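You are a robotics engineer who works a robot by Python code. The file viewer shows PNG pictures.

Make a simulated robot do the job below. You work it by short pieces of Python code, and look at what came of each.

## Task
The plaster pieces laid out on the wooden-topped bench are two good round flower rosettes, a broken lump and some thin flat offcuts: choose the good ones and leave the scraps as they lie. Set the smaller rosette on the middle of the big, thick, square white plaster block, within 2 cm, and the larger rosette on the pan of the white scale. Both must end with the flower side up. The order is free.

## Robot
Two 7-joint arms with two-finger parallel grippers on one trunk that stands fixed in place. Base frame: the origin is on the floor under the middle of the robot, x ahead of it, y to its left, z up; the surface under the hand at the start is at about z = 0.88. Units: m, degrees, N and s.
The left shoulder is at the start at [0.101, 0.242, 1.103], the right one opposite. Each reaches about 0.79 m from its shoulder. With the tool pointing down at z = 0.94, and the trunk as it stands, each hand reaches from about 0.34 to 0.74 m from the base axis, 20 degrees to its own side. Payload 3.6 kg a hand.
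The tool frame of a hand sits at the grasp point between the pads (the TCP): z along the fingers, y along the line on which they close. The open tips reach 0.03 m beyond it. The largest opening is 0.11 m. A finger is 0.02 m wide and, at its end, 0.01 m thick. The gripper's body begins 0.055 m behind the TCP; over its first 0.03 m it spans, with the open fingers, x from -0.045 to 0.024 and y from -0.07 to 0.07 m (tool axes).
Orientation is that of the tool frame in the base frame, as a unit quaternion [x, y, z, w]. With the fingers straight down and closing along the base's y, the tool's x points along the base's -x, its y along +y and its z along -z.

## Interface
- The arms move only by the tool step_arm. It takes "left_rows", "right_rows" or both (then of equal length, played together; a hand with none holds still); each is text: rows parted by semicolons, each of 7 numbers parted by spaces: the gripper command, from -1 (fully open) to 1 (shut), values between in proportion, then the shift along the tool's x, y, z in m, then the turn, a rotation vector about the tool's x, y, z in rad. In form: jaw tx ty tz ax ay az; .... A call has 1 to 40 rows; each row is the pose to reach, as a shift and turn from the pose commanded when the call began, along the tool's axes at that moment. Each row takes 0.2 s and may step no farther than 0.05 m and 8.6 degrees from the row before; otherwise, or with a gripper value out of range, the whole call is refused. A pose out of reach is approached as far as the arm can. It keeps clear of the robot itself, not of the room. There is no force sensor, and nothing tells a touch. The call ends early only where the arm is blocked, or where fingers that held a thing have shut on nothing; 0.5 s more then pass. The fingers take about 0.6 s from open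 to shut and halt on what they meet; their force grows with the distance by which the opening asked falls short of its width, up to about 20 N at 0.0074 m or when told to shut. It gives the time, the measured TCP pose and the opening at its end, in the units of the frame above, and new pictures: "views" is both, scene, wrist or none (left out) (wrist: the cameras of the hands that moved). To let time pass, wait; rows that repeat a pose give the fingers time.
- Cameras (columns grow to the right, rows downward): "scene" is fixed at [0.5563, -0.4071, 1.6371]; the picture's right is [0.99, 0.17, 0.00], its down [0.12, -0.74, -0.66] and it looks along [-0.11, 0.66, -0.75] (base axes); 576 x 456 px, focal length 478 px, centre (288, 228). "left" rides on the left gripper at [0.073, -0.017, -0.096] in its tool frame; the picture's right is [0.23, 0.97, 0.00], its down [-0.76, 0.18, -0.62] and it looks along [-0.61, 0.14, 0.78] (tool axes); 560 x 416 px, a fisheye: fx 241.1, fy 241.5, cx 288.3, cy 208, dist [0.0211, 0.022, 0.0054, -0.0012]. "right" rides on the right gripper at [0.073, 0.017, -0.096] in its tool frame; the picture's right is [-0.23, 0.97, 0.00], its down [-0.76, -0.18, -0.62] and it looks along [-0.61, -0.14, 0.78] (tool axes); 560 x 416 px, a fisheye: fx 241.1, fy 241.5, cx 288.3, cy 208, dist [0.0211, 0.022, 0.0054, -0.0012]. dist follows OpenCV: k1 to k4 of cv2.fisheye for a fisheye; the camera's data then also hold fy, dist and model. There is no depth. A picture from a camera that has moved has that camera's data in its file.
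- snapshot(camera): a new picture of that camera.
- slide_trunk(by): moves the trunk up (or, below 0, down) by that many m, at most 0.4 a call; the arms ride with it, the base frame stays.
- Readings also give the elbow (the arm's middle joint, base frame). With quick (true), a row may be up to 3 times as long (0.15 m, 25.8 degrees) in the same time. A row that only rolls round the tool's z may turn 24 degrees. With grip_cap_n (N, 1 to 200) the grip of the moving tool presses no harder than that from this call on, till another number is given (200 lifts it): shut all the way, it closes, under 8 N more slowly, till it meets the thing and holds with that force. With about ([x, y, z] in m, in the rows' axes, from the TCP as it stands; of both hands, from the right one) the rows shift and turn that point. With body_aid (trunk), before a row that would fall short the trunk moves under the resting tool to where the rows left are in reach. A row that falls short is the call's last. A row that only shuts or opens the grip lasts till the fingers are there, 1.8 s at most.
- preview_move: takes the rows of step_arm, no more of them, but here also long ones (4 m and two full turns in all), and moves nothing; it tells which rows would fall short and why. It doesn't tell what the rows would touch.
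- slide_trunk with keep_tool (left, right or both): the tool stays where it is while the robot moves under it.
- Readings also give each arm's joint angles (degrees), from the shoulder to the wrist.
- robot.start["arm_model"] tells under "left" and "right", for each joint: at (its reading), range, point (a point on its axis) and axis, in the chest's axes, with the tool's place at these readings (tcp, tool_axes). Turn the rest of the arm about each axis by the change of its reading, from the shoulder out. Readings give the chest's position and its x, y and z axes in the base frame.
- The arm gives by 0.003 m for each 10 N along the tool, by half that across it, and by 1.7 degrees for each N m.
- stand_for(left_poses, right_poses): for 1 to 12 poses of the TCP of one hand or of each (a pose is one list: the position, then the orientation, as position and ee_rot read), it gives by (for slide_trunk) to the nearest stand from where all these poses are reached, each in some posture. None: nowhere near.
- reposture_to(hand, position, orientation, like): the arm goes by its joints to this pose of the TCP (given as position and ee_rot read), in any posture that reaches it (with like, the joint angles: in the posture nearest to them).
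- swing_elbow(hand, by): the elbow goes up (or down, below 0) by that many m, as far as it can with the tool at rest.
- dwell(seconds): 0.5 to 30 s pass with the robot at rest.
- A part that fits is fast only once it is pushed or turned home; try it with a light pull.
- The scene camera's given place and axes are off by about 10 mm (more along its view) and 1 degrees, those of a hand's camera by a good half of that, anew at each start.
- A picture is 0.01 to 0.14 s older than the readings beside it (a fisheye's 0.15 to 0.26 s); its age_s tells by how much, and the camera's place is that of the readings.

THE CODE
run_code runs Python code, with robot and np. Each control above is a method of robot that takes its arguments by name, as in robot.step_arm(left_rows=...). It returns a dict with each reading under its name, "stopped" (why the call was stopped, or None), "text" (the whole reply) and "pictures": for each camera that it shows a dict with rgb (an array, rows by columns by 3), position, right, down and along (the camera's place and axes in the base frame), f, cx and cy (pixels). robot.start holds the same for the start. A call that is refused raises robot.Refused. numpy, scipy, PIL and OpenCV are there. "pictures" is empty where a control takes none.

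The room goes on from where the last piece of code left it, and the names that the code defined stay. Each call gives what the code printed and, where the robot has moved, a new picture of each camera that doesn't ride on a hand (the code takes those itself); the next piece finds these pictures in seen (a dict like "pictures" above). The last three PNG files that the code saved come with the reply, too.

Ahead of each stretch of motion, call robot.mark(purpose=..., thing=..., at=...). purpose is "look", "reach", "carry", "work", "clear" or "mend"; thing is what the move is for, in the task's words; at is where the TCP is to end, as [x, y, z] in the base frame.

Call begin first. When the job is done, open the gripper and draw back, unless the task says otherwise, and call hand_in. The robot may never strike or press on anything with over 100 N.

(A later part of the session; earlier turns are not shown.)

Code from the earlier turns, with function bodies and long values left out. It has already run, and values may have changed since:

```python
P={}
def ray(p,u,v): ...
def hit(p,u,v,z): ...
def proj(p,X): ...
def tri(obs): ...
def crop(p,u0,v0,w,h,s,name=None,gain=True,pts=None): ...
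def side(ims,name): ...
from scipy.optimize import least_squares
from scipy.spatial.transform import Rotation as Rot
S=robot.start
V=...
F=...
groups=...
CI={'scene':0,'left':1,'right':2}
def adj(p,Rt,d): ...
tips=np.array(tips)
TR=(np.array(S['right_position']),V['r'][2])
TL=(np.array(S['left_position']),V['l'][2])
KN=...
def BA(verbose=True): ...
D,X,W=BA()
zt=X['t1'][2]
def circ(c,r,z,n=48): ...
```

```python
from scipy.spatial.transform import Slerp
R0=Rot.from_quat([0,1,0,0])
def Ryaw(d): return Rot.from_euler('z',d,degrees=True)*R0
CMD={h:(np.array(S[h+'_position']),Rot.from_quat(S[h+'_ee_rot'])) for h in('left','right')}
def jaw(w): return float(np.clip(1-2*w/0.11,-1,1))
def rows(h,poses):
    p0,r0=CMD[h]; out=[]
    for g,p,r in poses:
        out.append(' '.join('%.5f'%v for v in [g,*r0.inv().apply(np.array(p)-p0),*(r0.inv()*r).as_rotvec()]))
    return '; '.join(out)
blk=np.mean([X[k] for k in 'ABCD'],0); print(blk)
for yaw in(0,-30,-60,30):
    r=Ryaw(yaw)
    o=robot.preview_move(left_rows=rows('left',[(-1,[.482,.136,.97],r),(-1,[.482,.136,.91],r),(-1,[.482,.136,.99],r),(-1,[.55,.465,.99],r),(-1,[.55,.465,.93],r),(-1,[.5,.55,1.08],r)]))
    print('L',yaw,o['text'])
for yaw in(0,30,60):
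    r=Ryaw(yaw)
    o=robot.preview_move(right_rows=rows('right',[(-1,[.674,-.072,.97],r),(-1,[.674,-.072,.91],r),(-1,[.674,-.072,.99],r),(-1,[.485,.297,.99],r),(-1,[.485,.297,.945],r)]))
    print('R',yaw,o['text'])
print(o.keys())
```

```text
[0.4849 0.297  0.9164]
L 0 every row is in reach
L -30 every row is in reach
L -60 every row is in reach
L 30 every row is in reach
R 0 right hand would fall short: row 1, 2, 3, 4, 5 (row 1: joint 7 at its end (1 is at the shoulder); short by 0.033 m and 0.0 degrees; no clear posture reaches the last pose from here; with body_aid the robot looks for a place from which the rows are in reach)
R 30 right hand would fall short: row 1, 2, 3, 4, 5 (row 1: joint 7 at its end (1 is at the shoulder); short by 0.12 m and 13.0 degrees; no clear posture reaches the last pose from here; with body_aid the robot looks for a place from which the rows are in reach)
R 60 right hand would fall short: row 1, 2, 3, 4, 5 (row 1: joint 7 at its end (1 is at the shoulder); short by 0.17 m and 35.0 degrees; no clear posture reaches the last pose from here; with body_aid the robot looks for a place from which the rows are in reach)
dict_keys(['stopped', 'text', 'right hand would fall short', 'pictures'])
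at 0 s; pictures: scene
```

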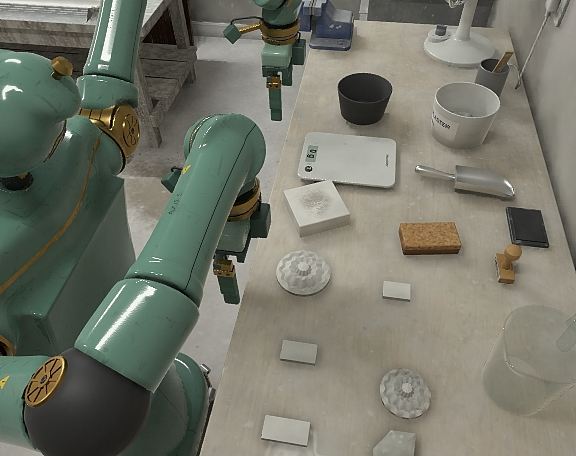

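```python
for yaw,y2 in((-20,-20),(-30,0),(-45,-45),(-45,0),(-60,-30),(-90,-45),(-90,-90)):
    r=Ryaw(yaw); r2=Ryaw(y2)
    o=robot.preview_move(right_rows=rows('right',[(-1,[.674,-.072,.97],r),(-1,[.674,-.072,.91],r),(-1,[.674,-.072,.97],r),(-1,[.55,.15,.98],r2),(-1,[.485,.297,.98],r2),(-1,[.485,.297,.945],r2)]))
    print('R',yaw,y2,o['text'])
for yaw in (0,-30,-60,-90):
    q=list(Ryaw(yaw).as_quat())
    print(yaw,robot.stand_for(right_poses=[[.674,-.072,.91]+q,[.674,-.072,.97]+q])['text'],'|',robot.stand_for(right_poses=[[.485,.297,.945]+q,[.485,.297,.98]+q])['text'],'|',robot.stand_for(left_poses=[[.674,-.072,.91]+q,[.674,-.072,.97]+q])['text'])
```

```text
R -20 -20 right hand would fall short: row 4, 5, 6 (row 4: joint 2 at its end (1 is at the shoulder); short by 0.026 m and 0.0 degrees; no clear posture reaches the last pose from here; with body_aid the robot looks for a place from which the rows are in reach)
R -30 0 right hand would fall short: row 4, 5, 6 (row 4: joint 2 at its end (1 is at the shoulder); short by 0.026 m and 3.0 degrees; no clear posture reaches the last pose from here; with body_aid the robot looks for a place from which the rows are in reach)
R -45 -45 right hand would fall short: row 4, 5, 6 (row 4: joint 2 at its end (1 is at the shoulder); short by 0.026 m and 0.0 degrees; no clear posture reaches the last pose from here; with body_aid the robot looks for a place from which the rows are in reach)
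R -45 0 right hand would fall short: row 4, 5, 6 (row 4: joint 2 at its end (1 is at the shoulder); short by 0.026 m and 4.0 degrees; no clear posture reaches the last pose from here; with body_aid the robot looks for a place from which the rows are in reach)
R -60 -30 right hand would fall short: row 4, 5, 6 (row 4: joint 2 at its end (1 is at the shoulder); short by 0.026 m and 3.0 degrees; no clear posture reaches the last pose from here; with body_aid the robot looks for a place from which the rows are in reach)
R -90 -45 right hand would fall short: row 4, 5, 6 (row 4: joint 2 at its end (1 is at the shoulder); short by 0.018 m and 3.0 degrees; no clear posture reaches the last pose from here; with body_aid the robot looks for a place from which the rows are in reach)
R -90 -90 right hand would fall short: row 4, 5, 6 (row 4: joint 2 at its end (1 is at the shoulder); short by 0.018 m and 0.0 degrees; no clear posture reaches the last pose from here; with body_aid the robot looks for a place from which the rows are in reach)
0 by: None | by: None | by: None
-30 by: None | by: None | by: None
-60 by: None | by: None | by: None
-90 by: None | by: None | by: None
at 0 s; pictures: scene
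```

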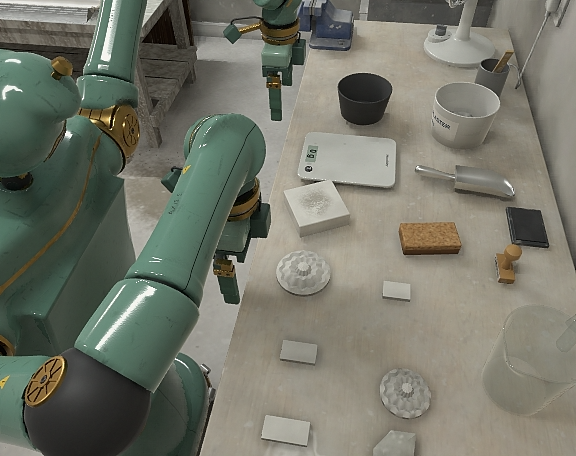

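```python
AM=S['arm_model']
def fk(h,q,cp=None,ca=None,full=False):
    m=AM[h]; cp=np.array(S['chest position'] if cp is None else cp); C=np.array(S['chest axes'] if ca is None else ca).T
    R=np.eye(3); t=np.zeros(3); pts=[]
    for i in range(7):
        a=np.array(m['axis'][i]); p=np.array(m['point'][i]); pts.append(cp+C@(R@p+t))
        Ri=Rot.from_rotvec(a/np.linalg.norm(a)*np.radians(q[i]-m['at'][i])).as_matrix()
        t=t+R@(p-Ri@p); R=R@Ri
    pos=cp+C@(R@np.array(m['tcp'])+t); Rt=C@R@np.array(m['tool_axes']).T
    return (pos,Rt,np.array(pts)) if full else (pos,Rt)
for h in('left','right'): print(fk(h,AM[h]['at'],full=True))
rng=np.random.default_rng(0)
def ik(h,p,zdir=(0,0,-1),r=None,n=12,cp=None,ca=None,q0=None,marg=1):
    lo,hi=np.array(AM[h]['range']).T; lo=lo+marg; hi=hi-marg; best=[]
    def res(q):
        pp,R=fk(h,q,cp,ca)
        e=(R[:,2]-zdir) if r is None else Rot.from_matrix(R@r.as_matrix().T).as_rotvec()
        return np.r_[pp-p,e*1.0]
    for k in range(n):
        s=least_squares(res,np.clip(AM[h]['at'] if q0 is None else q0,lo+.01,hi-.01) if k==0 else rng.uniform(lo,hi),bounds=(lo,hi),x_scale=50,max_nfev=60)
        best.append((np.linalg.norm(s.fun),s.x))
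        if best[-1][0]<1e-4: break
    return min(best,key=lambda b:b[0])
print('L small',ik('left',np.array([.674,-.072,.91]),n=6))
print('R small',ik('right',np.array([.674,-.072,.91]),n=6))
print('R block',ik('right',np.array([.485,.297,.945]),n=6))
for yaw in(-30,0,30,60,90):
    r=Ryaw(yaw)
    o=robot.preview_move(left_rows=rows('left',[(-1,[.6,.3,1.0],r),(-1,[.674,-.072,.95],r),(-1,[.674,-.072,.91],r)]))
    print('L',yaw,o['text'])
```

```text
(array([0.4016, 0.3967, 1.1155]), array([[-1.    , -0.001 ,  0.0008],
       [-0.001 ,  1.    ,  0.0005],
       [-0.0008,  0.0005, -1.    ]]), array([[0.1022, 0.1732, 1.1025],
       [0.1022, 0.2412, 1.1024],
       [0.0996, 0.3115, 1.1641],
       [0.1223, 0.473 , 1.3122],
       [0.2178, 0.462 , 1.3233],
       [0.4014, 0.3966, 1.3054],
       [0.4015, 0.3966, 1.2504]]))
(array([0.4119, 0.0013, 1.0971]), array([[-1.    , -0.0005, -0.0005],
       [-0.0005,  1.    , -0.0002],
       [ 0.0005, -0.0002, -1.    ]]), array([[ 0.1023, -0.1742,  1.1024],
       [ 0.1023, -0.2422,  1.1024],
       [ 0.1816, -0.2632,  1.1474],
       [ 0.372 , -0.2838,  1.2564],
       [ 0.402 , -0.194 ,  1.276 ],
       [ 0.412 ,  0.0014,  1.2871],
       [ 0.4119,  0.0013,  1.2321]]))
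L small (np.float64(0.048387001015367616), array([ 102.8512,  -22.    ,  -89.6448,   13.7655, -125.3912,  108.5404,
         72.105 ]))
R small (np.float64(0.00475654856598386), array([101.411 , -16.5563,  -0.9662,   3.    , 144.1931, 111.4554,
       143.6435]))
R block (np.float64(0.11755075215605143), array([ 108.0139,  -22.    ,  -89.9933,   58.8072, -120.2885,  108.8317,
        -19.1017]))
L -30 left hand would fall short: row 2, 3 (row 2: joint 1, 2 at its end (1 is at the shoulder); short by 0.306 m and 0.0 degrees; no clear posture reaches the last pose from here; it does with the tool turned by [-15.0, -26.0, 0.0] degrees about the base axes; with body_aid the robot looks for a place from which the rows are in reach)
L 0 left hand would fall short: row 2, 3 (row 2: joint 1, 2 at its end (1 is at the shoulder); short by 0.306 m and 0.0 degrees; no clear posture reaches the last pose from here; with body_aid the robot looks for a place from which the rows are in reach)
L 30 left hand would fall short: row 2, 3 (row 2: joint 1, 2 at its end (1 is at the shoulder); short by 0.306 m and 0.0 degrees; no clear posture reaches the last pose from here; it does with the tool turned by [-8.0, -29.0, 0.0] degrees about the base axes; with body_aid the robot looks for a place from which the rows are in reach)
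L 60 left hand would fall short: row 2, 3 (row 2: joint 1, 2 at its end (1 is at the shoulder); short by 0.31 m and 0.0 degrees; no clear posture reaches the last pose from here; it does with the tool turned by [-15.0, -26.0, 0.0] degrees about the base axes; with body_aid the robot looks for a place from which the rows are in reach)
L 90 left hand would fall short: row 2, 3 (row 2: joint 1, 2 at its end (1 is at the shoulder); short by 0.307 m and 0.0 degrees; no clear posture reaches the last pose from here; with body_aid the robot looks for a place from which the rows are in reach)
at 0 s; pictures: scene
```

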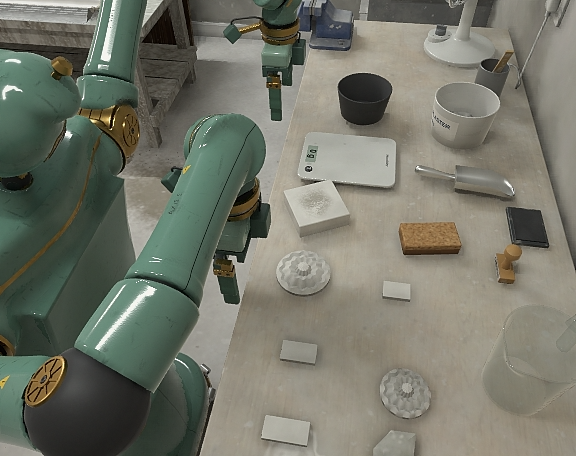

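```python
def Rt_(yaw,tilt): return Rot.from_euler('z',yaw,degrees=True)*Rot.from_euler('y',-tilt,degrees=True)*R0
print(Rt_(-30,25).as_matrix())
cS=np.array([.674,-.072,zt])
def tcp_for(c,yaw,tilt,L=0.0267,clr=0.0012,ahead=0.003):
    r=Rt_(yaw,tilt); f=np.array([np.cos(np.radians(yaw)),np.sin(np.radians(yaw)),0])
    corner=np.array(c)-ahead*f+[0,0,clr]
    return corner-r.apply([0.0095,0,L]),r
for tilt in(15,18,21,24,27,30):
    for yaw in(-20,-35,-50):
        p,r=tcp_for(cS,yaw,tilt)
        e,q=ik('left',p,r=r,n=1,q0=[102,-20,-89,20,-125,108,72])
        print(tilt,yaw,p,round(e,4),q.round(0),robot.stand_for(left_poses=[list(p)+list(r.as_quat())])['text'])
```

```text
[[-0.7849  0.5     0.366 ]
 [ 0.4532  0.866  -0.2113]
 [-0.4226  0.     -0.9063]]
15 -20 [ 0.6733 -0.0717  0.9119] 0.0003 [ 101.  -22.  -82.   16. -131.   91.  171.] by: None
15 -35 [ 0.6734 -0.0716  0.9119] 0.0 [ 102.  -21.  -85.   16. -122.   89.  155.] by: None
15 -50 [ 0.6735 -0.0714  0.9119] 0.0029 [ 101.  -22.  -79.   11. -125.   91.  135.] by: None
18 -20 [ 0.6719 -0.0712  0.912 ] 0.0058 [  94.  -19.  -56.   27. -163.   97.  171.] by: None
18 -35 [ 0.6722 -0.0707  0.912 ] 0.0 [ 102.  -12.  -88.   33. -121.   86.  166.] by: -0.1
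18 -50 [ 0.6726 -0.0703  0.912 ] 0.007 [ 102.  -22.  -90.   10. -109.   86.  136.] by: -0.1
21 -20 [ 0.6705 -0.0707  0.912 ] 0.02 [  95.  -22.  -53.   20. -163.   90.  171.] by: None
21 -35 [ 0.671  -0.0699  0.912 ] 0.0 [  99.   -8.  -83.   42. -128.   85.  171.] by: -0.1
21 -50 [ 0.6716 -0.0692  0.912 ] 0.0166 [ 102.  -22.  -90.    9. -107.   82.  136.] by: -0.1
24 -20 [ 0.6691 -0.0702  0.9119] 0.0341 [  96.  -22.  -51.   18. -163.   86.  171.] by: 0.0
24 -35 [ 0.6698 -0.069   0.9119] 0.0085 [  96.   -7.  -77.   44. -135.   84.  171.] by: -0.1
24 -50 [ 0.6707 -0.068   0.9119] 0.026 [ 101.  -22.  -90.    8. -104.   78.  135.] by: -0.1
27 -20 [ 0.6677 -0.0697  0.9117] 0.0486 [  96.  -22.  -50.   16. -163.   82.  171.] by: 0.0
27 -35 [ 0.6685 -0.0682  0.9117] 0.0422 [ 100.  -22.  -85.   11. -116.   73.  158.] by: -0.1
27 -50 [ 0.6697 -0.0669  0.9117] 0.0351 [ 101.  -22.  -90.    6. -101.   75.  135.] by: -0.1
30 -20 [ 0.6664 -0.0692  0.9115] 0.0628 [  96.  -22.  -48.   14. -163.   77.  171.] by: 0.0
30 -35 [ 0.6673 -0.0673  0.9115] 0.0021 [  85.   -3.  -60.   59. -159.   91.  171.] by: -0.1
30 -50 [ 0.6688 -0.0658  0.9115] 0.0438 [100. -22. -90.   5. -98.  71. 134.] by: -0.1
at 0 s; pictures: scene
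```

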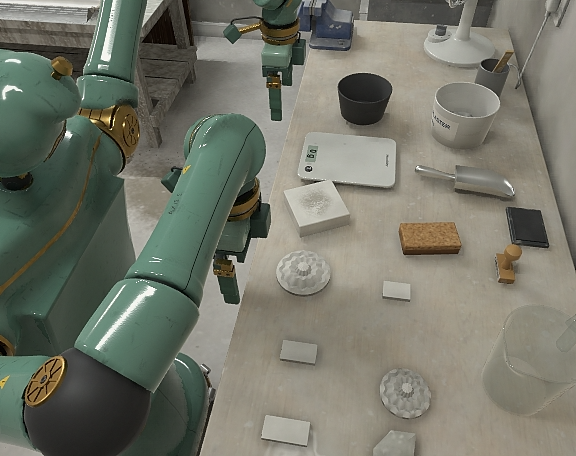

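```python
def rodr(a,t):
    K=np.array([[0,-a[2],a[1]],[a[2],0,-a[0]],[-a[1],a[0],0]]); return np.eye(3)+np.sin(t)*K+(1-np.cos(t))*K@K
MM={h:(np.array(AM[h]['axis'])/np.linalg.norm(AM[h]['axis'],axis=1)[:,None],np.array(AM[h]['point']),np.array(AM[h]['at']),np.array(AM[h]['tcp']),np.array(AM[h]['tool_axes']).T) for h in AM}
CP=np.array(S['chest position']); CA=np.array(S['chest axes']).T
def fkj(h,q):
    A,Pt,at,tc,ta=MM[h]; R=CA.copy(); t=CP.copy(); pts=[];ax=[]
    for i in range(7):
        pts.append(R@Pt[i]+t); ax.append(R@A[i]); Ri=rodr(A[i],np.radians(q[i]-at[i])); t=t+R@(Pt[i]-Ri@Pt[i]); R=R@Ri
    p=R@tc+t; pts=np.array(pts); ax=np.array(ax)
    return p,R@ta,pts,np.r_[np.cross(ax,p-pts).T,ax.T]
def ikd(h,p,r,q,it=60,null=0.0):
    lo,hi=np.array(AM[h]['range']).T; q=np.array(q,float); Rm=r.as_matrix()
    for k in range(it):
        pp,R,pts,J=fkj(h,q); e=np.r_[p-pp,Rot.from_matrix(Rm@R.T).as_rotvec()]
        if np.linalg.norm(e)<1e-5: break
        dq=J.T@np.linalg.solve(J@J.T+1e-4*np.eye(6),e); m=np.abs(dq).max()
        if m>0.3: dq*=0.3/m
        q=np.clip(q+np.degrees(dq),lo,hi)
    return np.linalg.norm(e),q,pts
lo,hi=np.array(AM['left']['range']).T
FL=Rot.from_euler('z',180,degrees=True)
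for flip in(0,1):
    p,r=tcp_for(cS,-32,19); r=r*FL if flip else r
    sol=[]
    for k in range(150):
        e,q,pts=ikd('left',p,r,rng.uniform(lo,hi))
        if e<1e-4: sol.append((np.sign(q[5]),q[2],q,pts[3]))
    sol.sort(key=lambda s:s[:2]); last=None
    for s in sol:
        if last is None or s[0]!=last[0] or s[1]-last[1]>10: print(flip,s[2].round(0),s[3]); last=s
```

```text
0 [ 118.  -19. -145.   37.  164.  -62.   24.] [0.3879 0.1239 1.1556]
0 [ 114.  -14. -126.   37.  142.  -69.   32.] [0.3968 0.1411 1.1395]
0 [ 110.  -12. -114.   37.  130.  -73.   36.] [0.4006 0.1486 1.1266]
0 [ 107.  -11. -104.   37.  120.  -78.   38.] [0.4026 0.1528 1.1141]
0 [ 99. -11. -82.  37. 102. -88.  42.] [0.4029 0.1544 1.0863]
0 [ 96. -12. -72.  37.  93. -92.  42.] [0.401  0.1514 1.0731]
0 [  86.  -18.  -38.   37.   63. -105.   39.] [0.3869 0.1266 1.039 ]
0 [  84.  -22.  -24.   37.   50. -107.   36.] [0.3793 0.1128 1.0322]
0 [ 119.  -20. -147.   37.  -47.   62.  170.] [0.3868 0.1219 1.1569]
0 [ 101.  -11.  -86.   37. -125.   86.  171.] [0.4032 0.155  1.0911]
0 [  93.  -13.  -63.   37. -153.   96.  164.] [0.3984 0.1471 1.0622]
1 [ 111.  -13. -117.   37.  133.  -72. -145.] [0.3997 0.1468 1.1303]
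1 [ 107.  -11. -105.   37.  122.  -77. -142.] [0.4024 0.1524 1.1158]
1 [ 102.  -11.  -90.   37.  108.  -84. -139.] [0.4034 0.155  1.0964]
1 [  97.  -11.  -76.   37.   96.  -91. -138.] [0.4018 0.1528 1.078 ]
1 [  92.  -13.  -60.   37.   83.  -97. -138.] [0.3974 0.1453 1.0594]
1 [  88.  -16.  -45.   37.   69. -103. -140.] [0.3906 0.1333 1.0444]
1 [  85.  -19.  -34.   37.   60. -105. -142.] [0.3849 0.123  1.0368]
1 [  83.  -23.  -23.   37.   49. -107. -145.] [0.3784 0.1111 1.0317]
1 [ 119.  -20. -147.   37.  -47.   62.  -10.] [0.3868 0.1219 1.1569]
1 [ 114.  -15. -128.   37.  -73.   68.   -6.] [0.396  0.1396 1.1417]
1 [ 109.  -12. -110.   37.  -96.   75.   -5.] [0.4016 0.1508 1.1214]
1 [ 105.  -11.  -99.   37. -110.   80.   -6.] [0.4032 0.1542 1.1079]
1 [  99.  -11.  -83.   37. -129.   87.  -10.] [0.4029 0.1546 1.0868]
1 [  95.  -12.  -70.   37. -144.   93.  -13.] [0.4006 0.1508 1.0709]
1 [  92.  -13.  -59.   37. -157.   98.  -17.] [0.3971 0.1448 1.0583]
1 [ 84. -22. -26.  37. 164. 107. -32.] [0.3803 0.1148 1.0328]
at 0 s; pictures: none, as the robot has not moved
```

```python
TILT=18; YS=-32
pg,rg=tcp_for(cS,YS,TILT)
ph=pg-0.075*rg.apply([0,0,1])
e,qh,pts=ikd('left',ph,rg,[112,-11,-100,37,117,-80,39]); print(ph,e,qh.round(0),pts[3],pts[5])
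q0=np.array(AM['left']['at']); p0=fkj('left',q0)[0]
for s in np.linspace(0,1,11):
    p,R,pts,J=fkj('left',q0+(qh-q0)*s); d=(ph-p0)/np.linalg.norm(ph-p0)
    print(round(s,1),p,R[:,2],'elbow',pts[3],'wr',pts[5],round(np.linalg.norm(np.cross(p-p0,d)),3))
def sim(q,ways):
    p,R,_,_=fkj('left',q); r=Rot.from_matrix(R)
    for p1,r1 in ways:
        sl=Slerp([0,1],Rot.concatenate([r,r1])); em=0
        for s in np.linspace(0,1,15):
            e,q,pts=ikd('left',p+(np.array(p1)-p)*s,sl(s),q); em=max(em,e)
        print(np.array(p1),round(em,4),q.round(0),pts[3]); p,r=np.array(p1),r1
pb,rb=tcp_for(blk,-32,TILT)
sim(qh,[(pg,rg),(ph,rg),(pb+[0,0,.05],rb),(pb,rb),(pb+[0,0,.06],rb),([.482,.136,.97],Ryaw(-20)),([.482,.136,.91],Ryaw(-20)),([.482,.136,1.0],Ryaw(-20)),([.55,.465,1.0],Ryaw(0)),([.55,.465,.93],Ryaw(0)),([.45,.45,1.08],Ryaw(0))])
for tgt in([.33,-.25,1.10],[.36,-.28,1.1],[.38,-.3,1.1]):
    for yaw in(0,-30):
        print(tgt,yaw,robot.preview_move(right_rows=rows('right',[(-1,tgt,Ryaw(yaw))]))['text'])
print(robot.preview_move(left_rows=rows('left',[(-1,ph,rg)]))['text'])
print(robot.preview_move(left_rows=rows('left',[(-1,pg,rg)]))['text'])
for nm,uv in dict(jug=(520,385),stamp=(505,275),lump=(395,445),bowl=(364,115),tub=(460,132),cork=(430,240)).items(): print(nm,hit(W['s'],*uv,zt))
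```

```text
[ 0.6525 -0.0585  0.9833] 3.0888947966333235e-06 [114.  -5. -99.  48. 123. -87.  47.] [0.4056 0.1845 1.1563] [ 0.6026 -0.0275  1.1639]
0.0 [0.4016 0.3967 1.1155] [ 0.0008  0.0005 -1.    ] elbow [0.1223 0.473  1.3122] wr [0.4014 0.3966 1.3054] 0.0
0.1 [0.4114 0.4529 1.0936] [ 0.1289 -0.1998 -0.9713] elbow [0.1003 0.5183 1.2488] wr [0.3869 0.4907 1.2781] 0.048
0.2 [0.43   0.4829 1.0476] [ 0.2164 -0.3747 -0.9016] elbow [0.1026 0.5456 1.1769] wr [0.3889 0.554  1.2189] 0.105
0.3 [0.4635 0.4776 0.9911] [ 0.2493 -0.5212 -0.8162] elbow [0.1301 0.5532 1.108 ] wr [0.4161 0.5765 1.1462] 0.16
0.4 [0.5093 0.4351 0.94  ] [ 0.2253 -0.6333 -0.7404] elbow [0.1787 0.541  1.0528] wr [0.4665 0.5553 1.0807] 0.2
0.5 [0.5583 0.3616 0.9059] [ 0.1555 -0.7004 -0.6966] elbow [0.2403 0.5099 1.0193] wr [0.5287 0.4945 1.0383] 0.214
0.6 [0.5999 0.2689 0.8928] [ 0.0651 -0.7101 -0.7012] elbow [0.3045 0.4624 1.0111] wr [0.5875 0.4037 1.026 ] 0.199
0.7 [0.6279 0.1712 0.8977] [-0.007  -0.6529 -0.7574] elbow [0.3606 0.4019 1.0273] wr [0.6292 0.2951 1.0416] 0.162
0.8 [0.6427 0.0806 0.9154] [-0.0168 -0.5297 -0.848 ] elbow [0.3994 0.3324 1.0628] wr [0.6458 0.1812 1.0765] 0.113
0.9 [0.6493 0.004  0.9433] [ 0.0706 -0.3563 -0.9317] elbow [0.415  0.2584 1.1091] wr [0.6359 0.0716 1.1203] 0.059
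1.0 [ 0.6525 -0.0585  0.9833] [ 0.2621 -0.1638 -0.9511] elbow [0.4056 0.1845 1.1563] wr [ 0.6026 -0.0275  1.1639] 0.0
[ 0.6721 -0.0708  0.912 ] 0.0 [ 105.  -12. -100.   34.  119.  -81.   38.] [0.4006 0.1456 1.1083]
[ 0.6525 -0.0585  0.9833] 0.0 [114.  -5. -99.  48. 123. -87.  47.] [0.4057 0.1845 1.1562]
[0.483  0.2982 0.9959] 0.0 [ 127.   71. -103.  120.  124.  -92.   45.] [0.2231 0.5265 1.1491]
[0.483  0.2982 0.9459] 0.0 [ 121.   72. -105.  122.  114.  -84.   43.] [0.2234 0.5286 1.1328]
[0.483  0.2982 1.0059] 0.0 [ 128.   71. -103.  120.  125.  -94.   45.] [0.2234 0.5258 1.1526]
[0.482 0.136 0.97 ] 0.0 [ 128.   34. -110.  109.  136.  -94.   78.] [0.356  0.3923 1.2072]
[0.482 0.136 0.91 ] 0.0 [ 120.   34. -112.  110.  126.  -89.   78.] [0.3678 0.3918 1.1728]
[0.482 0.136 1.   ] 0.0 [ 131.   34. -109.  107.  141.  -97.   78.] [0.3493 0.3911 1.2235]
[0.55  0.465 1.   ] 0.0 [ 130.   61. -114.   76.  140. -113.   50.] [0.2635 0.5012 1.1702]
[0.55  0.465 0.93 ] 0.0 [ 121.   63. -114.   79.  131. -102.   45.] [0.2645 0.5061 1.1437]
[0.45 0.45 1.08] 0.0 [ 152.   73. -118.   98.  157. -136.   75.] [0.188  0.5328 1.1787]
[0.33, -0.25, 1.1] 0 every row is in reach
[0.33, -0.25, 1.1] -30 every row is in reach
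[0.36, -0.28, 1.1] 0 every row is in reach
[0.36, -0.28, 1.1] -30 every row is in reach
[0.38, -0.3, 1.1] 0 every row is in reach
[0.38, -0.3, 1.1] -30 every row is in reach
left hand would fall short: row 1 (row 1: joint 2 at its end (1 is at the shoulder); short by 0.219 m and 15.0 degrees; another posture of the arm reaches the last pose; with body_aid the robot looks for a place from which the rows are in reach)
left hand would fall short: row 1 (row 1: joint 1, 2 at its end (1 is at the shoulder); short by 0.245 m and 15.0 degrees; another posture of the arm reaches the last pose; with body_aid the robot looks for a place from which the rows are in reach)
jug [ 0.8565 -0.0286  0.8824]
stamp [0.8606 0.1897 0.8824]
lump [ 0.6621 -0.1522  0.8824]
bowl [0.5662 0.6625 0.8824]
tub [0.8067 0.6236 0.8824]
cork [0.7237 0.2564 0.8824]
at 0 s; pictures: scene
```

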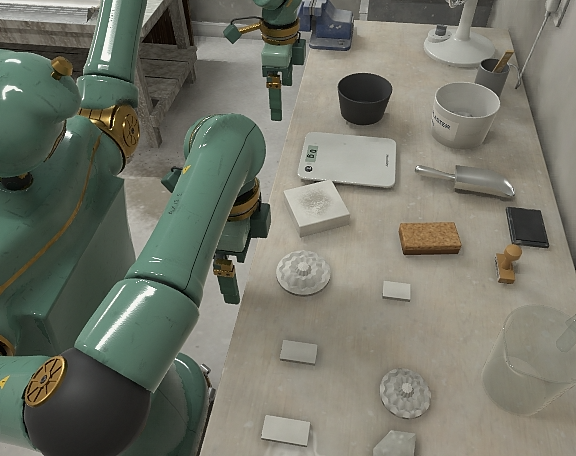

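```python
out=[]
for tgt in([.45,.3,1.12],[.5,.2,1.12],[.55,.1,1.12],[.6,.0,1.12],[.5,.2,1.08],[.55,.1,1.08],[.61,-.02,1.08],[.45,.3,1.08]):
  for tilt in (10,18):
    for j3 in(-140,-120,-100,-80,-60):
        e,q,pts=ikd('left',np.array(tgt),Rt_(YS,tilt),[130,10,j3,70,140,-95,50])
        if e>1e-4: continue
        mg=np.min(np.minimum(q-lo,hi-q))
        tr=[fkj('left',q0+(q-q0)*s) for s in np.linspace(0,1,21)]; pp=np.array([t[0] for t in tr]); d=(pp[-1]-pp[0]); d/=np.linalg.norm(d)
        print(tgt,tilt,q.round(0),'marg',round(mg),'zmin %.3f dev %.3f len %.2f'%(pp[:,2].min(),np.linalg.norm(np.cross(pp-pp[0],d),axis=1).max(),np.linalg.norm(np.diff(pp,axis=0),axis=1).sum()))
```

```text
2
[0.45, 0.3, 1.12] 10 [ 151.   63. -108.  111.  155. -117.   56.] marg 9 zmin 1.050 dev 0.065 len 0.31
[0.45, 0.3, 1.12] 10 [ 140.   64.  -95.  111.  156. -125.   62.] marg 8 zmin 1.055 dev 0.060 len 0.30
[0.45, 0.3, 1.12] 10 [ 129.   64.  -82.  111.  159. -133.   69.] marg 5 zmin 1.059 dev 0.056 len 0.29
[0.45, 0.3, 1.12] 18 [ 170.   64. -131.  116.  148.  -98.   42.] marg 0 zmin 1.048 dev 0.068 len 0.32
[0.45, 0.3, 1.12] 18 [ 162.   66. -120.  116.  148. -103.   47.] marg 8 zmin 1.052 dev 0.064 len 0.31
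[0.45, 0.3, 1.12] 18 [ 149.   68. -105.  116.  148. -110.   53.] marg 16 zmin 1.057 dev 0.058 len 0.30
[0.45, 0.3, 1.12] 18 [ 137.   69.  -90.  116.  149. -117.   58.] marg 15 zmin 1.062 dev 0.054 len 0.29
[0.45, 0.3, 1.12] 18 [ 125.   68.  -76.  116.  151. -124.   63.] marg 13 zmin 1.066 dev 0.049 len 0.27
[0.5, 0.2, 1.12] 10 [ 159.   39. -127.  102.  155.  -92.   44.] marg 9 zmin 1.037 dev 0.082 len 0.41
[0.5, 0.2, 1.12] 10 [ 152.   42. -116.  102.  152.  -99.   51.] marg 12 zmin 1.038 dev 0.082 len 0.40
[0.5, 0.2, 1.12] 10 [ 144.   44. -106.  102.  151. -107.   58.] marg 13 zmin 1.039 dev 0.081 len 0.40
[0.5, 0.2, 1.12] 10 [ 136.   45.  -95.  102.  150. -115.   65.] marg 14 zmin 1.041 dev 0.080 len 0.39
[0.5, 0.2, 1.12] 10 [ 128.   45.  -84.  102.  151. -124.   72.] marg 13 zmin 1.042 dev 0.079 len 0.39
[0.5, 0.2, 1.12] 18 [ 160.   44. -126.  108.  146.  -84.   44.] marg 10 zmin 1.042 dev 0.077 len 0.40
[0.5, 0.2, 1.12] 18 [ 152.   47. -115.  108.  144.  -91.   51.] marg 18 zmin 1.043 dev 0.077 len 0.39
[0.5, 0.2, 1.12] 18 [ 143.   49. -103.  108.  142.  -99.   57.] marg 22 zmin 1.044 dev 0.076 len 0.39
[0.5, 0.2, 1.12] 18 [ 134.   50.  -91.  108.  142. -108.   63.] marg 22 zmin 1.046 dev 0.076 len 0.38
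[0.5, 0.2, 1.12] 18 [ 125.   49.  -80.  108.  142. -116.   69.] marg 22 zmin 1.046 dev 0.075 len 0.38
[0.55, 0.1, 1.12] 10 [ 149.   20. -121.   85.  157.  -91.   46.] marg 7 zmin 1.025 dev 0.103 len 0.51
[0.55, 0.1, 1.12] 10 [ 144.   23. -112.   85.  153.  -97.   52.] marg 11 zmin 1.025 dev 0.106 len 0.51
[0.55, 0.1, 1.12] 10 [ 138.   25. -103.   85.  149. -104.   58.] marg 15 zmin 1.024 dev 0.109 len 0.52
[0.55, 0.1, 1.12] 10 [ 132.   25.  -94.   85.  147. -112.   64.] marg 17 zmin 1.023 dev 0.111 len 0.52
[0.55, 0.1, 1.12] 10 [ 126.   25.  -86.   85.  146. -120.   71.] marg 18 zmin 1.022 dev 0.114 len 0.53
[0.55, 0.1, 1.12] 18 [ 150.   25. -120.   92.  147.  -81.   46.] marg 17 zmin 1.032 dev 0.097 len 0.50
[0.55, 0.1, 1.12] 18 [ 144.   28. -111.   92.  143.  -87.   52.] marg 21 zmin 1.031 dev 0.101 len 0.50
[0.55, 0.1, 1.12] 18 [ 138.   29. -102.   92.  140.  -95.   58.] marg 24 zmin 1.030 dev 0.104 len 0.51
[0.55, 0.1, 1.12] 18 [ 131.   30.  -93.   92.  138. -103.   64.] marg 26 zmin 1.028 dev 0.106 len 0.51
[0.55, 0.1, 1.12] 18 [ 125.   30.  -83.   92.  136. -111.   69.] marg 28 zmin 1.027 dev 0.110 len 0.52
[0.6, 0.0, 1.12] 10 [ 140.   -1. -118.   55.  163.  -98.   45.] marg 1 zmin 0.990 dev 0.154 len 0.68
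[0.6, 0.0, 1.12] 10 [ 136.    1. -110.   55.  157. -103.   50.] marg 7 zmin 0.990 dev 0.157 len 0.68
[0.6, 0.0, 1.12] 10 [ 133.    2. -103.   55.  152. -108.   54.] marg 12 zmin 0.990 dev 0.161 len 0.69
[0.6, 0.0, 1.12] 10 [ 129.    3.  -95.   55.  147. -113.   58.] marg 17 zmin 0.990 dev 0.164 len 0.70
[0.6, 0.0, 1.12] 10 [ 125.    3.  -87.   55.  143. -119.   63.] marg 21 zmin 0.990 dev 0.168 len 0.71
[0.6, 0.0, 1.12] 18 [ 142.    5. -116.   67.  152.  -85.   45.] marg 12 zmin 1.007 dev 0.139 len 0.65
[0.6, 0.0, 1.12] 18 [ 138.    7. -108.   67.  146.  -90.   50.] marg 18 zmin 1.005 dev 0.144 len 0.66
[0.6, 0.0, 1.12] 18 [ 133.    8. -101.   67.  141.  -96.   55.] marg 23 zmin 1.004 dev 0.149 len 0.67
[0.6, 0.0, 1.12] 18 [ 129.    9.  -93.   67.  137. -102.   59.] marg 27 zmin 1.002 dev 0.153 len 0.68
[0.6, 0.0, 1.12] 18 [ 124.    9.  -85.   67.  132. -109.   63.] marg 32 zmin 1.000 dev 0.159 len 0.69
[0.5, 0.2, 1.08] 10 [ 155.   40. -128.  107.  148.  -86.   44.] marg 15 zmin 1.022 dev 0.087 len 0.41
[0.5, 0.2, 1.08] 10 [ 148.   44. -117.  107.  145.  -94.   51.] marg 19 zmin 1.023 dev 0.088 len 0.40
[0.5, 0.2, 1.08] 10 [ 140.   46. -107.  107.  144. -102.   57.] marg 20 zmin 1.023 dev 0.089 len 0.39
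[0.5, 0.2, 1.08] 10 [ 131.   47.  -95.  107.  144. -110.   64.] marg 20 zmin 1.023 dev 0.090 len 0.39
[0.5, 0.2, 1.08] 10 [ 122.   47.  -84.  107.  144. -119.   70.] marg 20 zmin 1.023 dev 0.090 len 0.39
[0.5, 0.2, 1.08] 18 [ 156.   45. -127.  113.  139.  -78.   45.] marg 14 zmin 1.026 dev 0.084 len 0.39
[0.5, 0.2, 1.08] 18 [ 148.   49. -116.  113.  137.  -86.   51.] marg 22 zmin 1.026 dev 0.085 len 0.39
[0.5, 0.2, 1.08] 18 [ 139.   51. -104.  113.  136.  -94.   57.] marg 28 zmin 1.027 dev 0.086 len 0.38
[0.5, 0.2, 1.08] 18 [ 129.   52.  -92.  113.  135. -102.   62.] marg 29 zmin 1.027 dev 0.086 len 0.38
[0.5, 0.2, 1.08] 18 [ 120.   51.  -80.  113.  136. -111.   68.] marg 28 zmin 1.027 dev 0.087 len 0.38
[0.55, 0.1, 1.08] 10 [ 146.   22. -122.   89.  151.  -85.   46.] marg 13 zmin 1.012 dev 0.105 len 0.51
[0.55, 0.1, 1.08] 10 [ 141.   24. -113.   89.  147.  -91.   52.] marg 17 zmin 1.010 dev 0.108 len 0.51
[0.55, 0.1, 1.08] 10 [ 135.   26. -105.   89.  143.  -98.   58.] marg 21 zmin 1.009 dev 0.112 len 0.51
[0.55, 0.1, 1.08] 10 [ 129.   27.  -96.   89.  141. -106.   64.] marg 23 zmin 1.007 dev 0.115 len 0.52
[0.55, 0.1, 1.08] 10 [ 122.   27.  -86.   89.  140. -115.   70.] marg 24 zmin 1.004 dev 0.118 len 0.52
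[0.55, 0.1, 1.08] 18 [ 147.   26. -121.   97.  141.  -75.   48.] marg 23 zmin 1.018 dev 0.100 len 0.50
[0.55, 0.1, 1.08] 18 [ 141.   29. -112.   97.  137.  -82.   53.] marg 27 zmin 1.015 dev 0.104 len 0.50
[0.55, 0.1, 1.08] 18 [ 135.   31. -103.   97.  134.  -90.   59.] marg 30 zmin 1.014 dev 0.108 len 0.50
[0.55, 0.1, 1.08] 18 [128.  32. -94.  97. 132. -98.  64.] marg 32 zmin 1.011 dev 0.112 len 0.51
[0.55, 0.1, 1.08] 18 [ 120.   31.  -84.   97.  130. -107.   69.] marg 34 zmin 1.008 dev 0.115 len 0.52
[0.61, -0.02, 1.08] 10 [ 135.   -3. -118.   53.  158.  -94.   45.] marg 6 zmin 0.967 dev 0.164 len 0.71
[0.61, -0.02, 1.08] 10 [ 132.   -2. -111.   53.  152.  -99.   49.] marg 12 zmin 0.967 dev 0.169 len 0.71
[0.61, -0.02, 1.08] 10 [ 128.   -1. -103.   53.  147. -103.   53.] marg 17 zmin 0.967 dev 0.173 len 0.72
[0.61, -0.02, 1.08] 10 [ 125.   -0.  -96.   53.  142. -108.   56.] marg 22 zmin 0.966 dev 0.177 len 0.73
[0.61, -0.02, 1.08] 10 [ 121.   -0.  -88.   53.  137. -114.   60.] marg 23 zmin 0.965 dev 0.182 len 0.74
[0.61, -0.02, 1.08] 18 [ 137.    2. -116.   65.  147.  -81.   46.] marg 17 zmin 0.985 dev 0.149 len 0.68
[0.61, -0.02, 1.08] 18 [ 133.    4. -109.   65.  141.  -86.   50.] marg 23 zmin 0.983 dev 0.155 len 0.68
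[0.61, -0.02, 1.08] 18 [ 129.    5. -102.   65.  136.  -91.   54.] marg 28 zmin 0.981 dev 0.160 len 0.69
[0.61, -0.02, 1.08] 18 [125.   6. -94.  65. 132. -97.  58.] marg 29 zmin 0.979 dev 0.166 len 0.70
[0.61, -0.02, 1.08] 18 [ 120.    6.  -86.   65.  127. -104.   62.] marg 29 zmin 0.975 dev 0.172 len 0.72
[0.45, 0.3, 1.08] 10 [ 168.   59. -137.  116.  148.  -95.   41.] marg 2 zmin 1.024 dev 0.086 len 0.34
[0.45, 0.3, 1.08] 10 [ 158.   63. -123.  116.  147. -104.   48.] marg 12 zmin 1.028 dev 0.085 len 0.32
[0.45, 0.3, 1.08] 10 [ 146.   66. -109.  116.  148. -112.   54.] marg 16 zmin 1.032 dev 0.083 len 0.31
[0.45, 0.3, 1.08] 10 [ 134.   67.  -95.  116.  149. -119.   60.] marg 15 zmin 1.036 dev 0.080 len 0.30
[0.45, 0.3, 1.08] 10 [ 122.   67.  -80.  116.  151. -126.   65.] marg 13 zmin 1.040 dev 0.077 len 0.28
[0.45, 0.3, 1.08] 18 [ 170.   65. -136.  120.  141.  -90.   40.] marg 0 zmin 1.029 dev 0.084 len 0.33
[0.45, 0.3, 1.08] 18 [ 158.   69. -121.  120.  141.  -98.   46.] marg 12 zmin 1.033 dev 0.082 len 0.31
[0.45, 0.3, 1.08] 18 [ 145.   71. -106.  120.  141. -105.   51.] marg 23 zmin 1.038 dev 0.079 len 0.30
[0.45, 0.3, 1.08] 18 [ 131.   72.  -90.  120.  142. -111.   55.] marg 22 zmin 1.042 dev 0.075 len 0.28
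[0.45, 0.3, 1.08] 18 [ 118.   71.  -75.  120.  143. -117.   60.] marg 21 zmin 1.046 dev 0.071 len 0.27
at 0 s; pictures: none, as the robot has not moved
```

```python
G={'left':-1.,'right':-1.}
def plan(h,ways,r1=None,g1=None,vmax=0.042,acc=0.012,dec=0.008,blend=0.04,rspan=(0,1),gspan=(0,1)):
    p0,r0=CMD[h]; r1=r0 if r1 is None else r1; g0=G[h]; g1=g0 if g1 is None else g1
    Wp=[np.array(p0)]+[np.array(w,float) for w in ways]; pts=[Wp[0]]
    for i in range(1,len(Wp)-1):
        a,b,c=Wp[i-1:i+2]; la,lc=np.linalg.norm(a-b),np.linalg.norm(c-b)
        A=b+(a-b)/la*min(blend,la*.5); C=b+(c-b)/lc*min(blend*1.5,lc*.5)
        pts+=[(1-t)**2*A+2*t*(1-t)*b+t*t*C for t in np.linspace(0,1,15)]
    pts=np.array(pts+[Wp[-1]]); s=np.r_[0,np.cumsum(np.linalg.norm(np.diff(pts,axis=0),axis=1))]; L=s[-1]
    ss=np.linspace(0,L,2001); m=(ss[1:]+ss[:-1])/2
    v=np.minimum(vmax,np.minimum(np.sqrt(2*acc*m),np.sqrt(2*dec*(L-m)))); t=np.r_[0,np.cumsum(np.diff(ss)/v)]
    n=max(2,int(np.ceil(t[-1]))); sl=Slerp([0,1],Rot.concatenate([r0,r1]))
    while True:
        out=[]
        for k in range(1,n+1):
            sk=np.interp(t[-1]*k/n,t,ss); f=lambda sp:float(np.clip((sk/L-sp[0])/(sp[1]-sp[0]),0,1))
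            out.append((g0+(g1-g0)*f(gspan),np.array([np.interp(sk,s,pts[:,j]) for j in range(3)]),sl(f(rspan))))
        rs=[r0]+[o[2] for o in out]
        if max(np.degrees((a.inv()*b).magnitude()) for a,b in zip(rs,rs[1:]))<8: return out
        n+=1
def run(h,poses,check=True,**kw):
    txt=rows(h,poses)
    if check:
        pv=robot.preview_move(**{h+'_rows':txt})['text']
        if 'every row' not in pv: print('PREVIEW',pv); raise RuntimeError(pv)
    o=robot.step_arm(**{h+'_rows':txt},**kw); print(o['text'])
    G[h]=poses[-1][0]
    if o['stopped']: CMD[h]=(np.array(o[h+'_position']),Rot.from_quat(o[h+'_ee_rot'])); print('STOPPED',o['stopped'])
    else: CMD[h]=(poses[-1][1],poses[-1][2])
    return o
robot.mark(purpose='clear',thing='room for the left hand to reach the smaller rosette',at=[.36,-.22,1.10])
o=run('right',plan('right',[[.36,-.22,1.10]],dec=0.012))
pv=np.array([.55,.1,1.08])
robot.mark(purpose='reach',thing='smaller rosette',at=[float(v) for v in pg])
try:
    o=robot.reposture_to(hand='left',position=list(map(float,pv)),orientation=list(map(float,rg.as_quat())),like=[135,31,-103,97,134,-90,59]); print(o['text'])
    CMD['left']=(pv,rg)
except robot.Refused as ex: print('refused',ex)
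```

```text
clock: 2.3
left_position: [0.4018, 0.3968, 1.1146]
left_ee_rot: [-0.001, 1.0, 0.0, -0.001]
left_opening: 0.1099
left_joint angles: [15.5, 131.3, 7.5, 109.7, 163.9, -102.2, 51.4]
left_elbow: [0.1216, 0.4707, 1.3131]
right_position: [0.3611, -0.2202, 1.0988]
right_ee_rot: [0.0, 1.0, -0.001, 0.0]
right_opening: 0.1098
right_joint angles: [140.6, 56.0, -91.9, 127.4, -98.8, 124.3, -149.4]
right_elbow: [0.2617, -0.4856, 1.222]
right joints allow a turn about the tool's z of: [340.0, -20.0]
trunk travel left (down, up): [-0.221, 0.542]
chest position: [0.0834, -0.0003, 1.1067]
chest axes: [[0.9736, 0.0, -0.2281], [0.0, 1.0, -0.0002], [0.2281, 0.0002, 0.9736]]
clock: 6.8
left_position: [0.5505, 0.0999, 1.0798]
left_ee_rot: [0.274, 0.949, -0.044, 0.149]
left_opening: 0.1099
left_joint angles: [133.9, 30.7, -102.2, 96.6, 133.9, -90.7, 59.2]
left_elbow: [0.3502, 0.3778, 1.2398]
right_position: [0.3611, -0.2211, 1.098]
right_ee_rot: [0.0, 1.0, -0.001, -0.001]
right_opening: 0.1098
right_joint angles: [140.7, 56.0, -92.0, 127.2, -98.9, 124.5, -149.6]
right_elbow: [0.2617, -0.4856, 1.222]
trunk travel left (down, up): [-0.221, 0.542]
chest position: [0.0827, 0.0009, 1.1063]
chest axes: [[0.9735, 0.0, -0.2289], [0.0, 1.0, 0.0001], [0.2289, -0.0001, 0.9735]]
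at 7 s; pictures: scene
```

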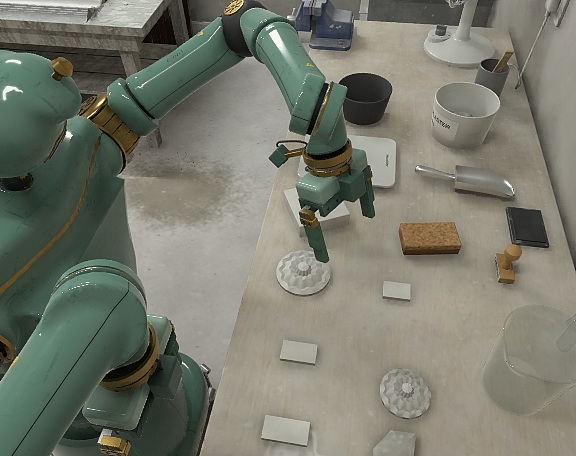

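```python
def view(name,o,h='left'):
    p=robot.snapshot(camera=h)['pictures'][h]
    # precise tool rotation from the camera axes
    p0,_,Rt0=V[h[0]]
    M0=np.c_[p0['right'],p0['down'],p0['along']]; M=np.c_[p['right'],p['down'],p['along']]
    Rt=Rot.from_matrix(M@M0.T@Rt0).as_matrix()
    V[name]=(p,h,Rt); TP[name]=(np.array(o[h+'_position']),Rt); W[name]=adj(p,Rt,D[CI[h]])
    print(name,'cam in tool',Rt.T@(p['position']-TP[name][0]))
    return p
TP={}
print('l',TL[1].T@(P['left']['position']-TL[0]))
p=view('l1',o)
crop(p,0,0,560,300,3,'a.png',gain=False,pts=proj(W['l1'],np.array(list(X.values()))))
print(robot.preview_move(left_rows=rows('left',[(-1,ph,rg),(-1,pg,rg),(-1,pg+[0,0,.03],rg),(-1,pb+[0,0,.05],rb),(-1,pb,rb),(-1,pb+[0,0,.06],rb),(-1,[.482,.136,.97],Ryaw(-20)),(-1,[.482,.136,.91],Ryaw(-20)),(-1,[.482,.136,1.0],Ryaw(-20)),(-1,[.55,.465,1.0],Ryaw(0)),(-1,[.55,.465,.93],Ryaw(0)),(-1,[.48,.45,1.05],Ryaw(0))]))['text'])
```

```text
l [ 0.0731 -0.0155 -0.0968]
l1 cam in tool [ 0.0734 -0.0159 -0.0959]
every row is in reach
at 7 s; pictures: scene, a.png
```

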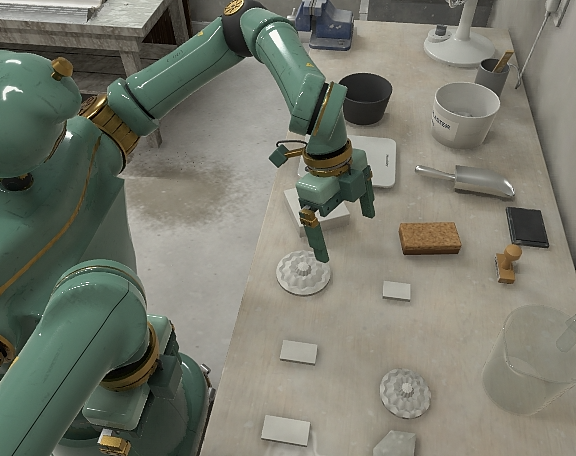

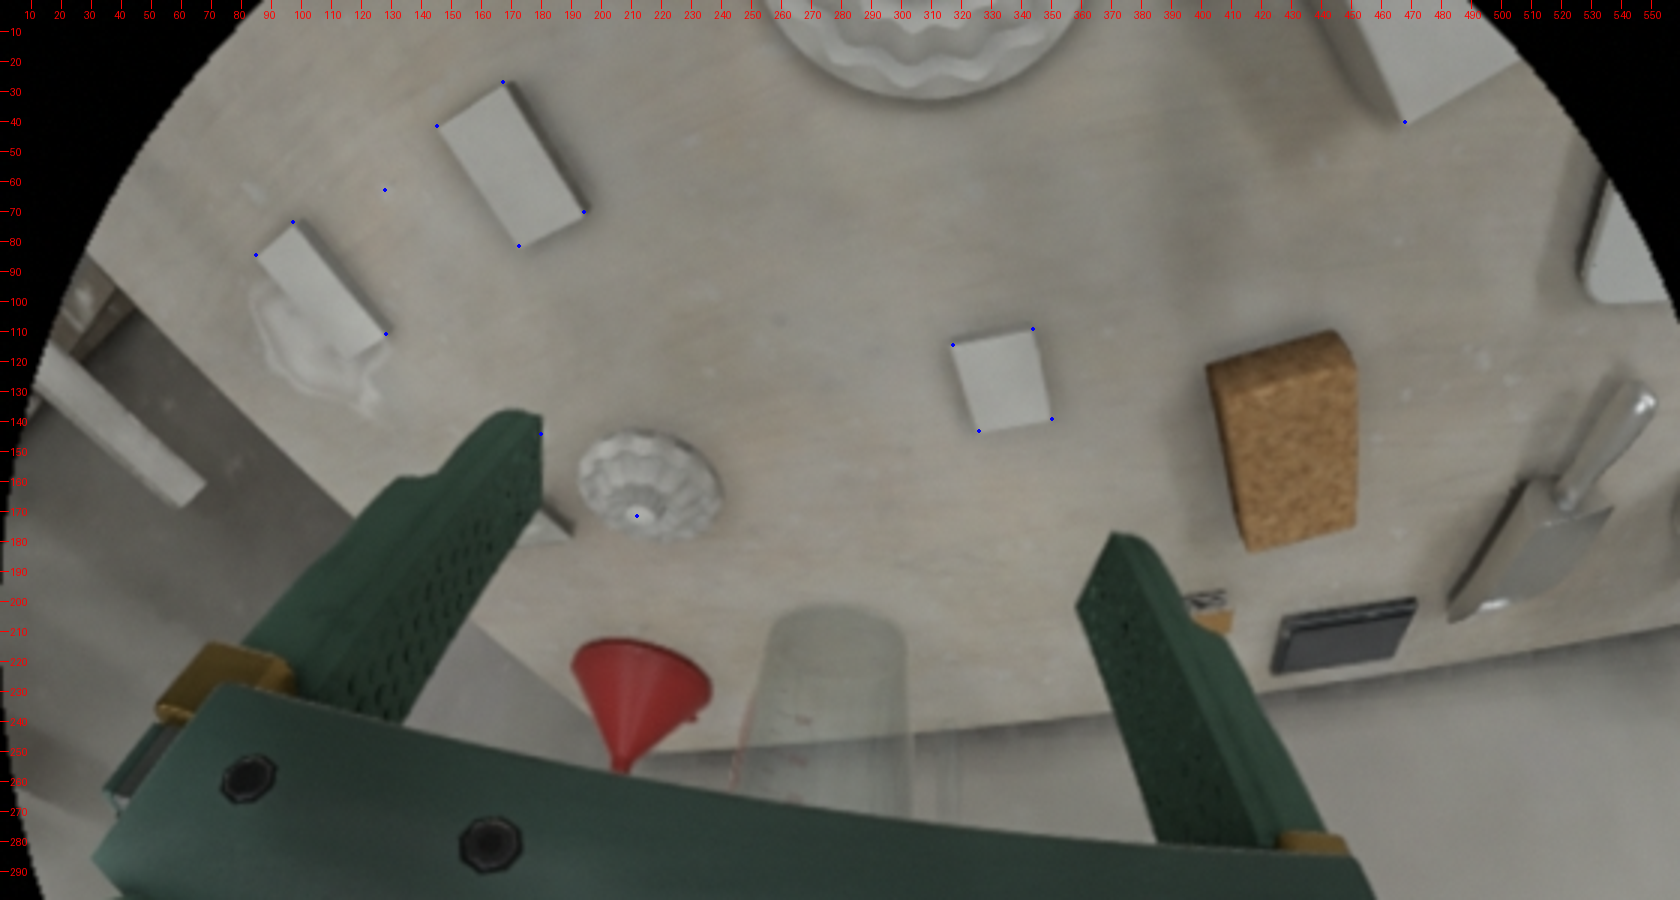

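```python
for k,uv in dict(o1a=(167.3,27.7),o1b=(194.3,71),o1c=(173,82.3),o1d=(145.2,42.2),o2a=(97.3,74.3),o2b=(128.3,111.5),o2d=(85,85),o3a=(343.8,109.3),o3b=(350.2,139.2),o3c=(325.8,143.5),o3d=(317,114.7),C=(467.5,40.4),bossS=(212.7,171.4)).items(): F[k]['l1']=uv
D,X,W=BA(False); zt=X['t1'][2]; print(zt,X['bossS'],X['bossL'])
c1,e=tri([(W['s'],391,429.7),(W['r'],244.5,249.7)]); c2,e2=tri([(W['s'],415.5,432.5),(W['r'],250.5,259.5)]); print(c1,e,c2,e2)
lump=[hit(W['s'],*uv,c1[2]) for uv in[(415.5,432.5),(391,429.7),(372.5,448)]]; print(lump, hit(W['r'],246,247,zt), hit(W['r'],226,239,zt))
for yaw in(-32,-40):
  for w in(.11,.096):
    p_,r_=tcp_for(cS,yaw,TILT); print(yaw,w,[ (p_+r_.apply([sx*.01,-w/2-t,.0267])).round(3) for sx in(1,-1) for t in(0,.01)])
```

```text
cost 16.452979750538145 L,w [0.0254 0.0095] [0.0018 0.0002]
[[ 0.0032  0.0091 -0.007  -0.0098  0.02   -0.0002]
 [-0.0059  0.0072  0.0041 -0.0043  0.0025 -0.0054]
 [ 0.001   0.003  -0.0031  0.0033 -0.0086 -0.0021]]
0.883498387880644 [ 0.6744 -0.072   0.9073] [0.482  0.1355 0.9074]
[ 0.6544 -0.1358  0.8971] [np.float64(5.355077650843794e-05), np.float64(5.355077650843956e-05)] [ 0.6893 -0.1347  0.8948] [np.float64(0.0016601492423510146), np.float64(0.001660149242351011)]
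[array([ 0.69  , -0.1342,  0.8971]), array([ 0.6544, -0.1359,  0.8971]), array([ 0.6287, -0.1661,  0.8971])] [ 0.6618 -0.1373  0.8835] [ 0.6325 -0.1681  0.8835]
-32 0.11 [array([ 0.642, -0.117,  0.883]), array([ 0.637, -0.125,  0.883]), array([ 0.658, -0.127,  0.89 ]), array([ 0.653, -0.135,  0.89 ])]
-32 0.096 [array([ 0.646, -0.111,  0.883]), array([ 0.64 , -0.119,  0.883]), array([ 0.662, -0.121,  0.89 ]), array([ 0.656, -0.129,  0.89 ])]
-40 0.11 [array([ 0.636, -0.112,  0.883]), array([ 0.63 , -0.12 ,  0.883]), array([ 0.651, -0.124,  0.89 ]), array([ 0.644, -0.132,  0.89 ])]
-40 0.096 [array([ 0.64 , -0.107,  0.883]), array([ 0.634, -0.114,  0.883]), array([ 0.655, -0.119,  0.89 ]), array([ 0.649, -0.126,  0.89 ])]
at 7 s; pictures: none, as the robot has not moved
```

```python
LT=0.0254; cS=np.array([*X['bossS'][:2],zt]); blk=np.mean([X[k] for k in 'ABCD'],0)
for yaw in(-45,-50):
  for tilt in(14,16,18,20):
    p_,r_=tcp_for(cS,yaw,tilt,LT); pb,rb=tcp_for(blk,yaw,tilt,LT); ry=Ryaw(yaw)
    print(yaw,tilt,ikd('left',p_,r_,[105,-11,-100,37,117,-80,39])[1].round(0),robot.preview_move(left_rows=rows('left',[(-1,p_-.05*r_.apply([0,0,1]),r_),(-1,p_,r_),(-1,p_+[0,0,.03],r_),(-1,pb+[0,0,.05],rb),(-1,pb,rb),(-1,pb+[0,0,.06],rb),(-1,[.482,.136,.97],ry),(-1,[.482,.136,.91],ry),(-1,[.482,.136,1.0],ry),(-1,[.55,.465,1.0],ry),(-1,[.55,.465,.93],ry),(-1,[.48,.45,1.05],ry)]))['text'])
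```

```text
-45 14 [102. -23. -89.   2. 120. -91.  10.] left hand would fall short: row 2, 3 (row 2: joint 2 at its end (1 is at the shoulder); short by 0.01 m and 0.0 degrees; another posture of the arm reaches the last pose; with body_aid the robot looks for a place from which the rows are in reach)
-45 16 [103. -18. -95.  19. 122. -86.  17.] every row is in reach
-45 18 [104. -13. -96.  30. 120. -82.  21.] every row is in reach
-45 20 [104.  -9. -96.  37. 118. -79.  23.] every row is in reach
-50 14 [102. -23. -86.   7. 117. -91.   8.] left hand would fall short: row 2, 3 (row 2: the arm is stretched; short by 0.019 m and 0.0 degrees; another posture of the arm reaches the last pose; with body_aid the robot looks for a place from which the rows are in reach)
-50 16 [103. -22. -93.  11. 123. -88.   8.] every row is in reach
-50 18 [103. -13. -94.  28. 121. -83.  14.] every row is in reach
-50 20 [103. -10. -95.  35. 119. -80.  17.] every row is in reach
at 7 s; pictures: scene
```

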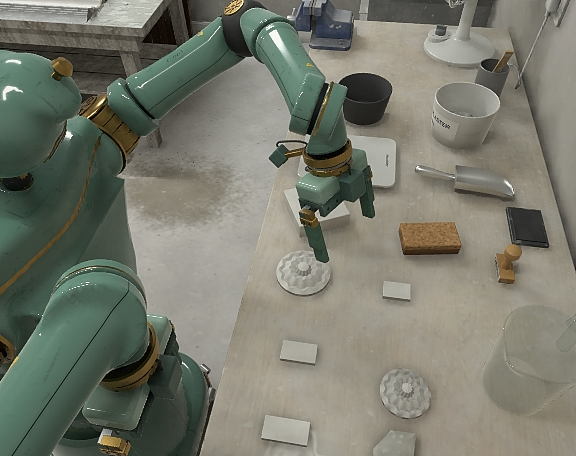

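```python
YS=-47; TILT=18
pg,rg=tcp_for(cS,YS,TILT,LT); zg=rg.apply([0,0,1])
robot.mark(purpose='reach',thing='smaller rosette',at=[float(v) for v in pg])
o=run('left',plan('left',[pg-0.075*zg,pg-0.03*zg],rg,jaw(0.10),rspan=(0,.8),gspan=(0,.3)))
p=view('l2',o)
sc=robot.snapshot(camera='scene')['pictures']['scene']
crop(p,100,0,380,280,4,'a.png',pts=proj(W['l2'],np.r_[np.array(list(X.values())),circ(cS,.04,zt+.005)]))
tp,tr=TP['l2']; hw=o['left_opening']/2
crop(sc,340,320,130,135,7,'b.png',pts=proj(W['s'],[tp+tr@[sx*.0095,sy*hw,LT] for sx in(1,-1) for sy in(1,-1)]))
print(CMD['left'][0])
```

```text
clock: 9.4
left_position: [0.6659, -0.0649, 0.9401]
left_ee_rot: [0.394, 0.906, -0.063, 0.142]
left_opening: 0.0998
left_joint angles: [107.3, -8.6, -95.7, 37.8, 122.3, -84.6, 23.5]
left_elbow: [0.4028, 0.1633, 1.1216]
right_position: [0.3611, -0.2213, 1.098]
right_ee_rot: [0.0, 1.0, -0.001, -0.001]
right_opening: 0.1098
right_joint angles: [140.7, 56.0, -92.0, 127.2, -98.9, 124.5, -149.6]
right_elbow: [0.2617, -0.4856, 1.222]
left joints allow a turn about the tool's z of: [200.0, -160.0]
trunk travel left (down, up): [-0.221, 0.542]
chest position: [0.0827, 0.0007, 1.1063]
chest axes: [[0.9735, 0.0, -0.2289], [0.0, 1.0, 0.0003], [0.2289, -0.0003, 0.9735]]
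l2 cam in tool [ 0.0728 -0.0165 -0.0978]
[ 0.6668 -0.0639  0.9403]
at 9 s; pictures: scene, a.png, b.png
```

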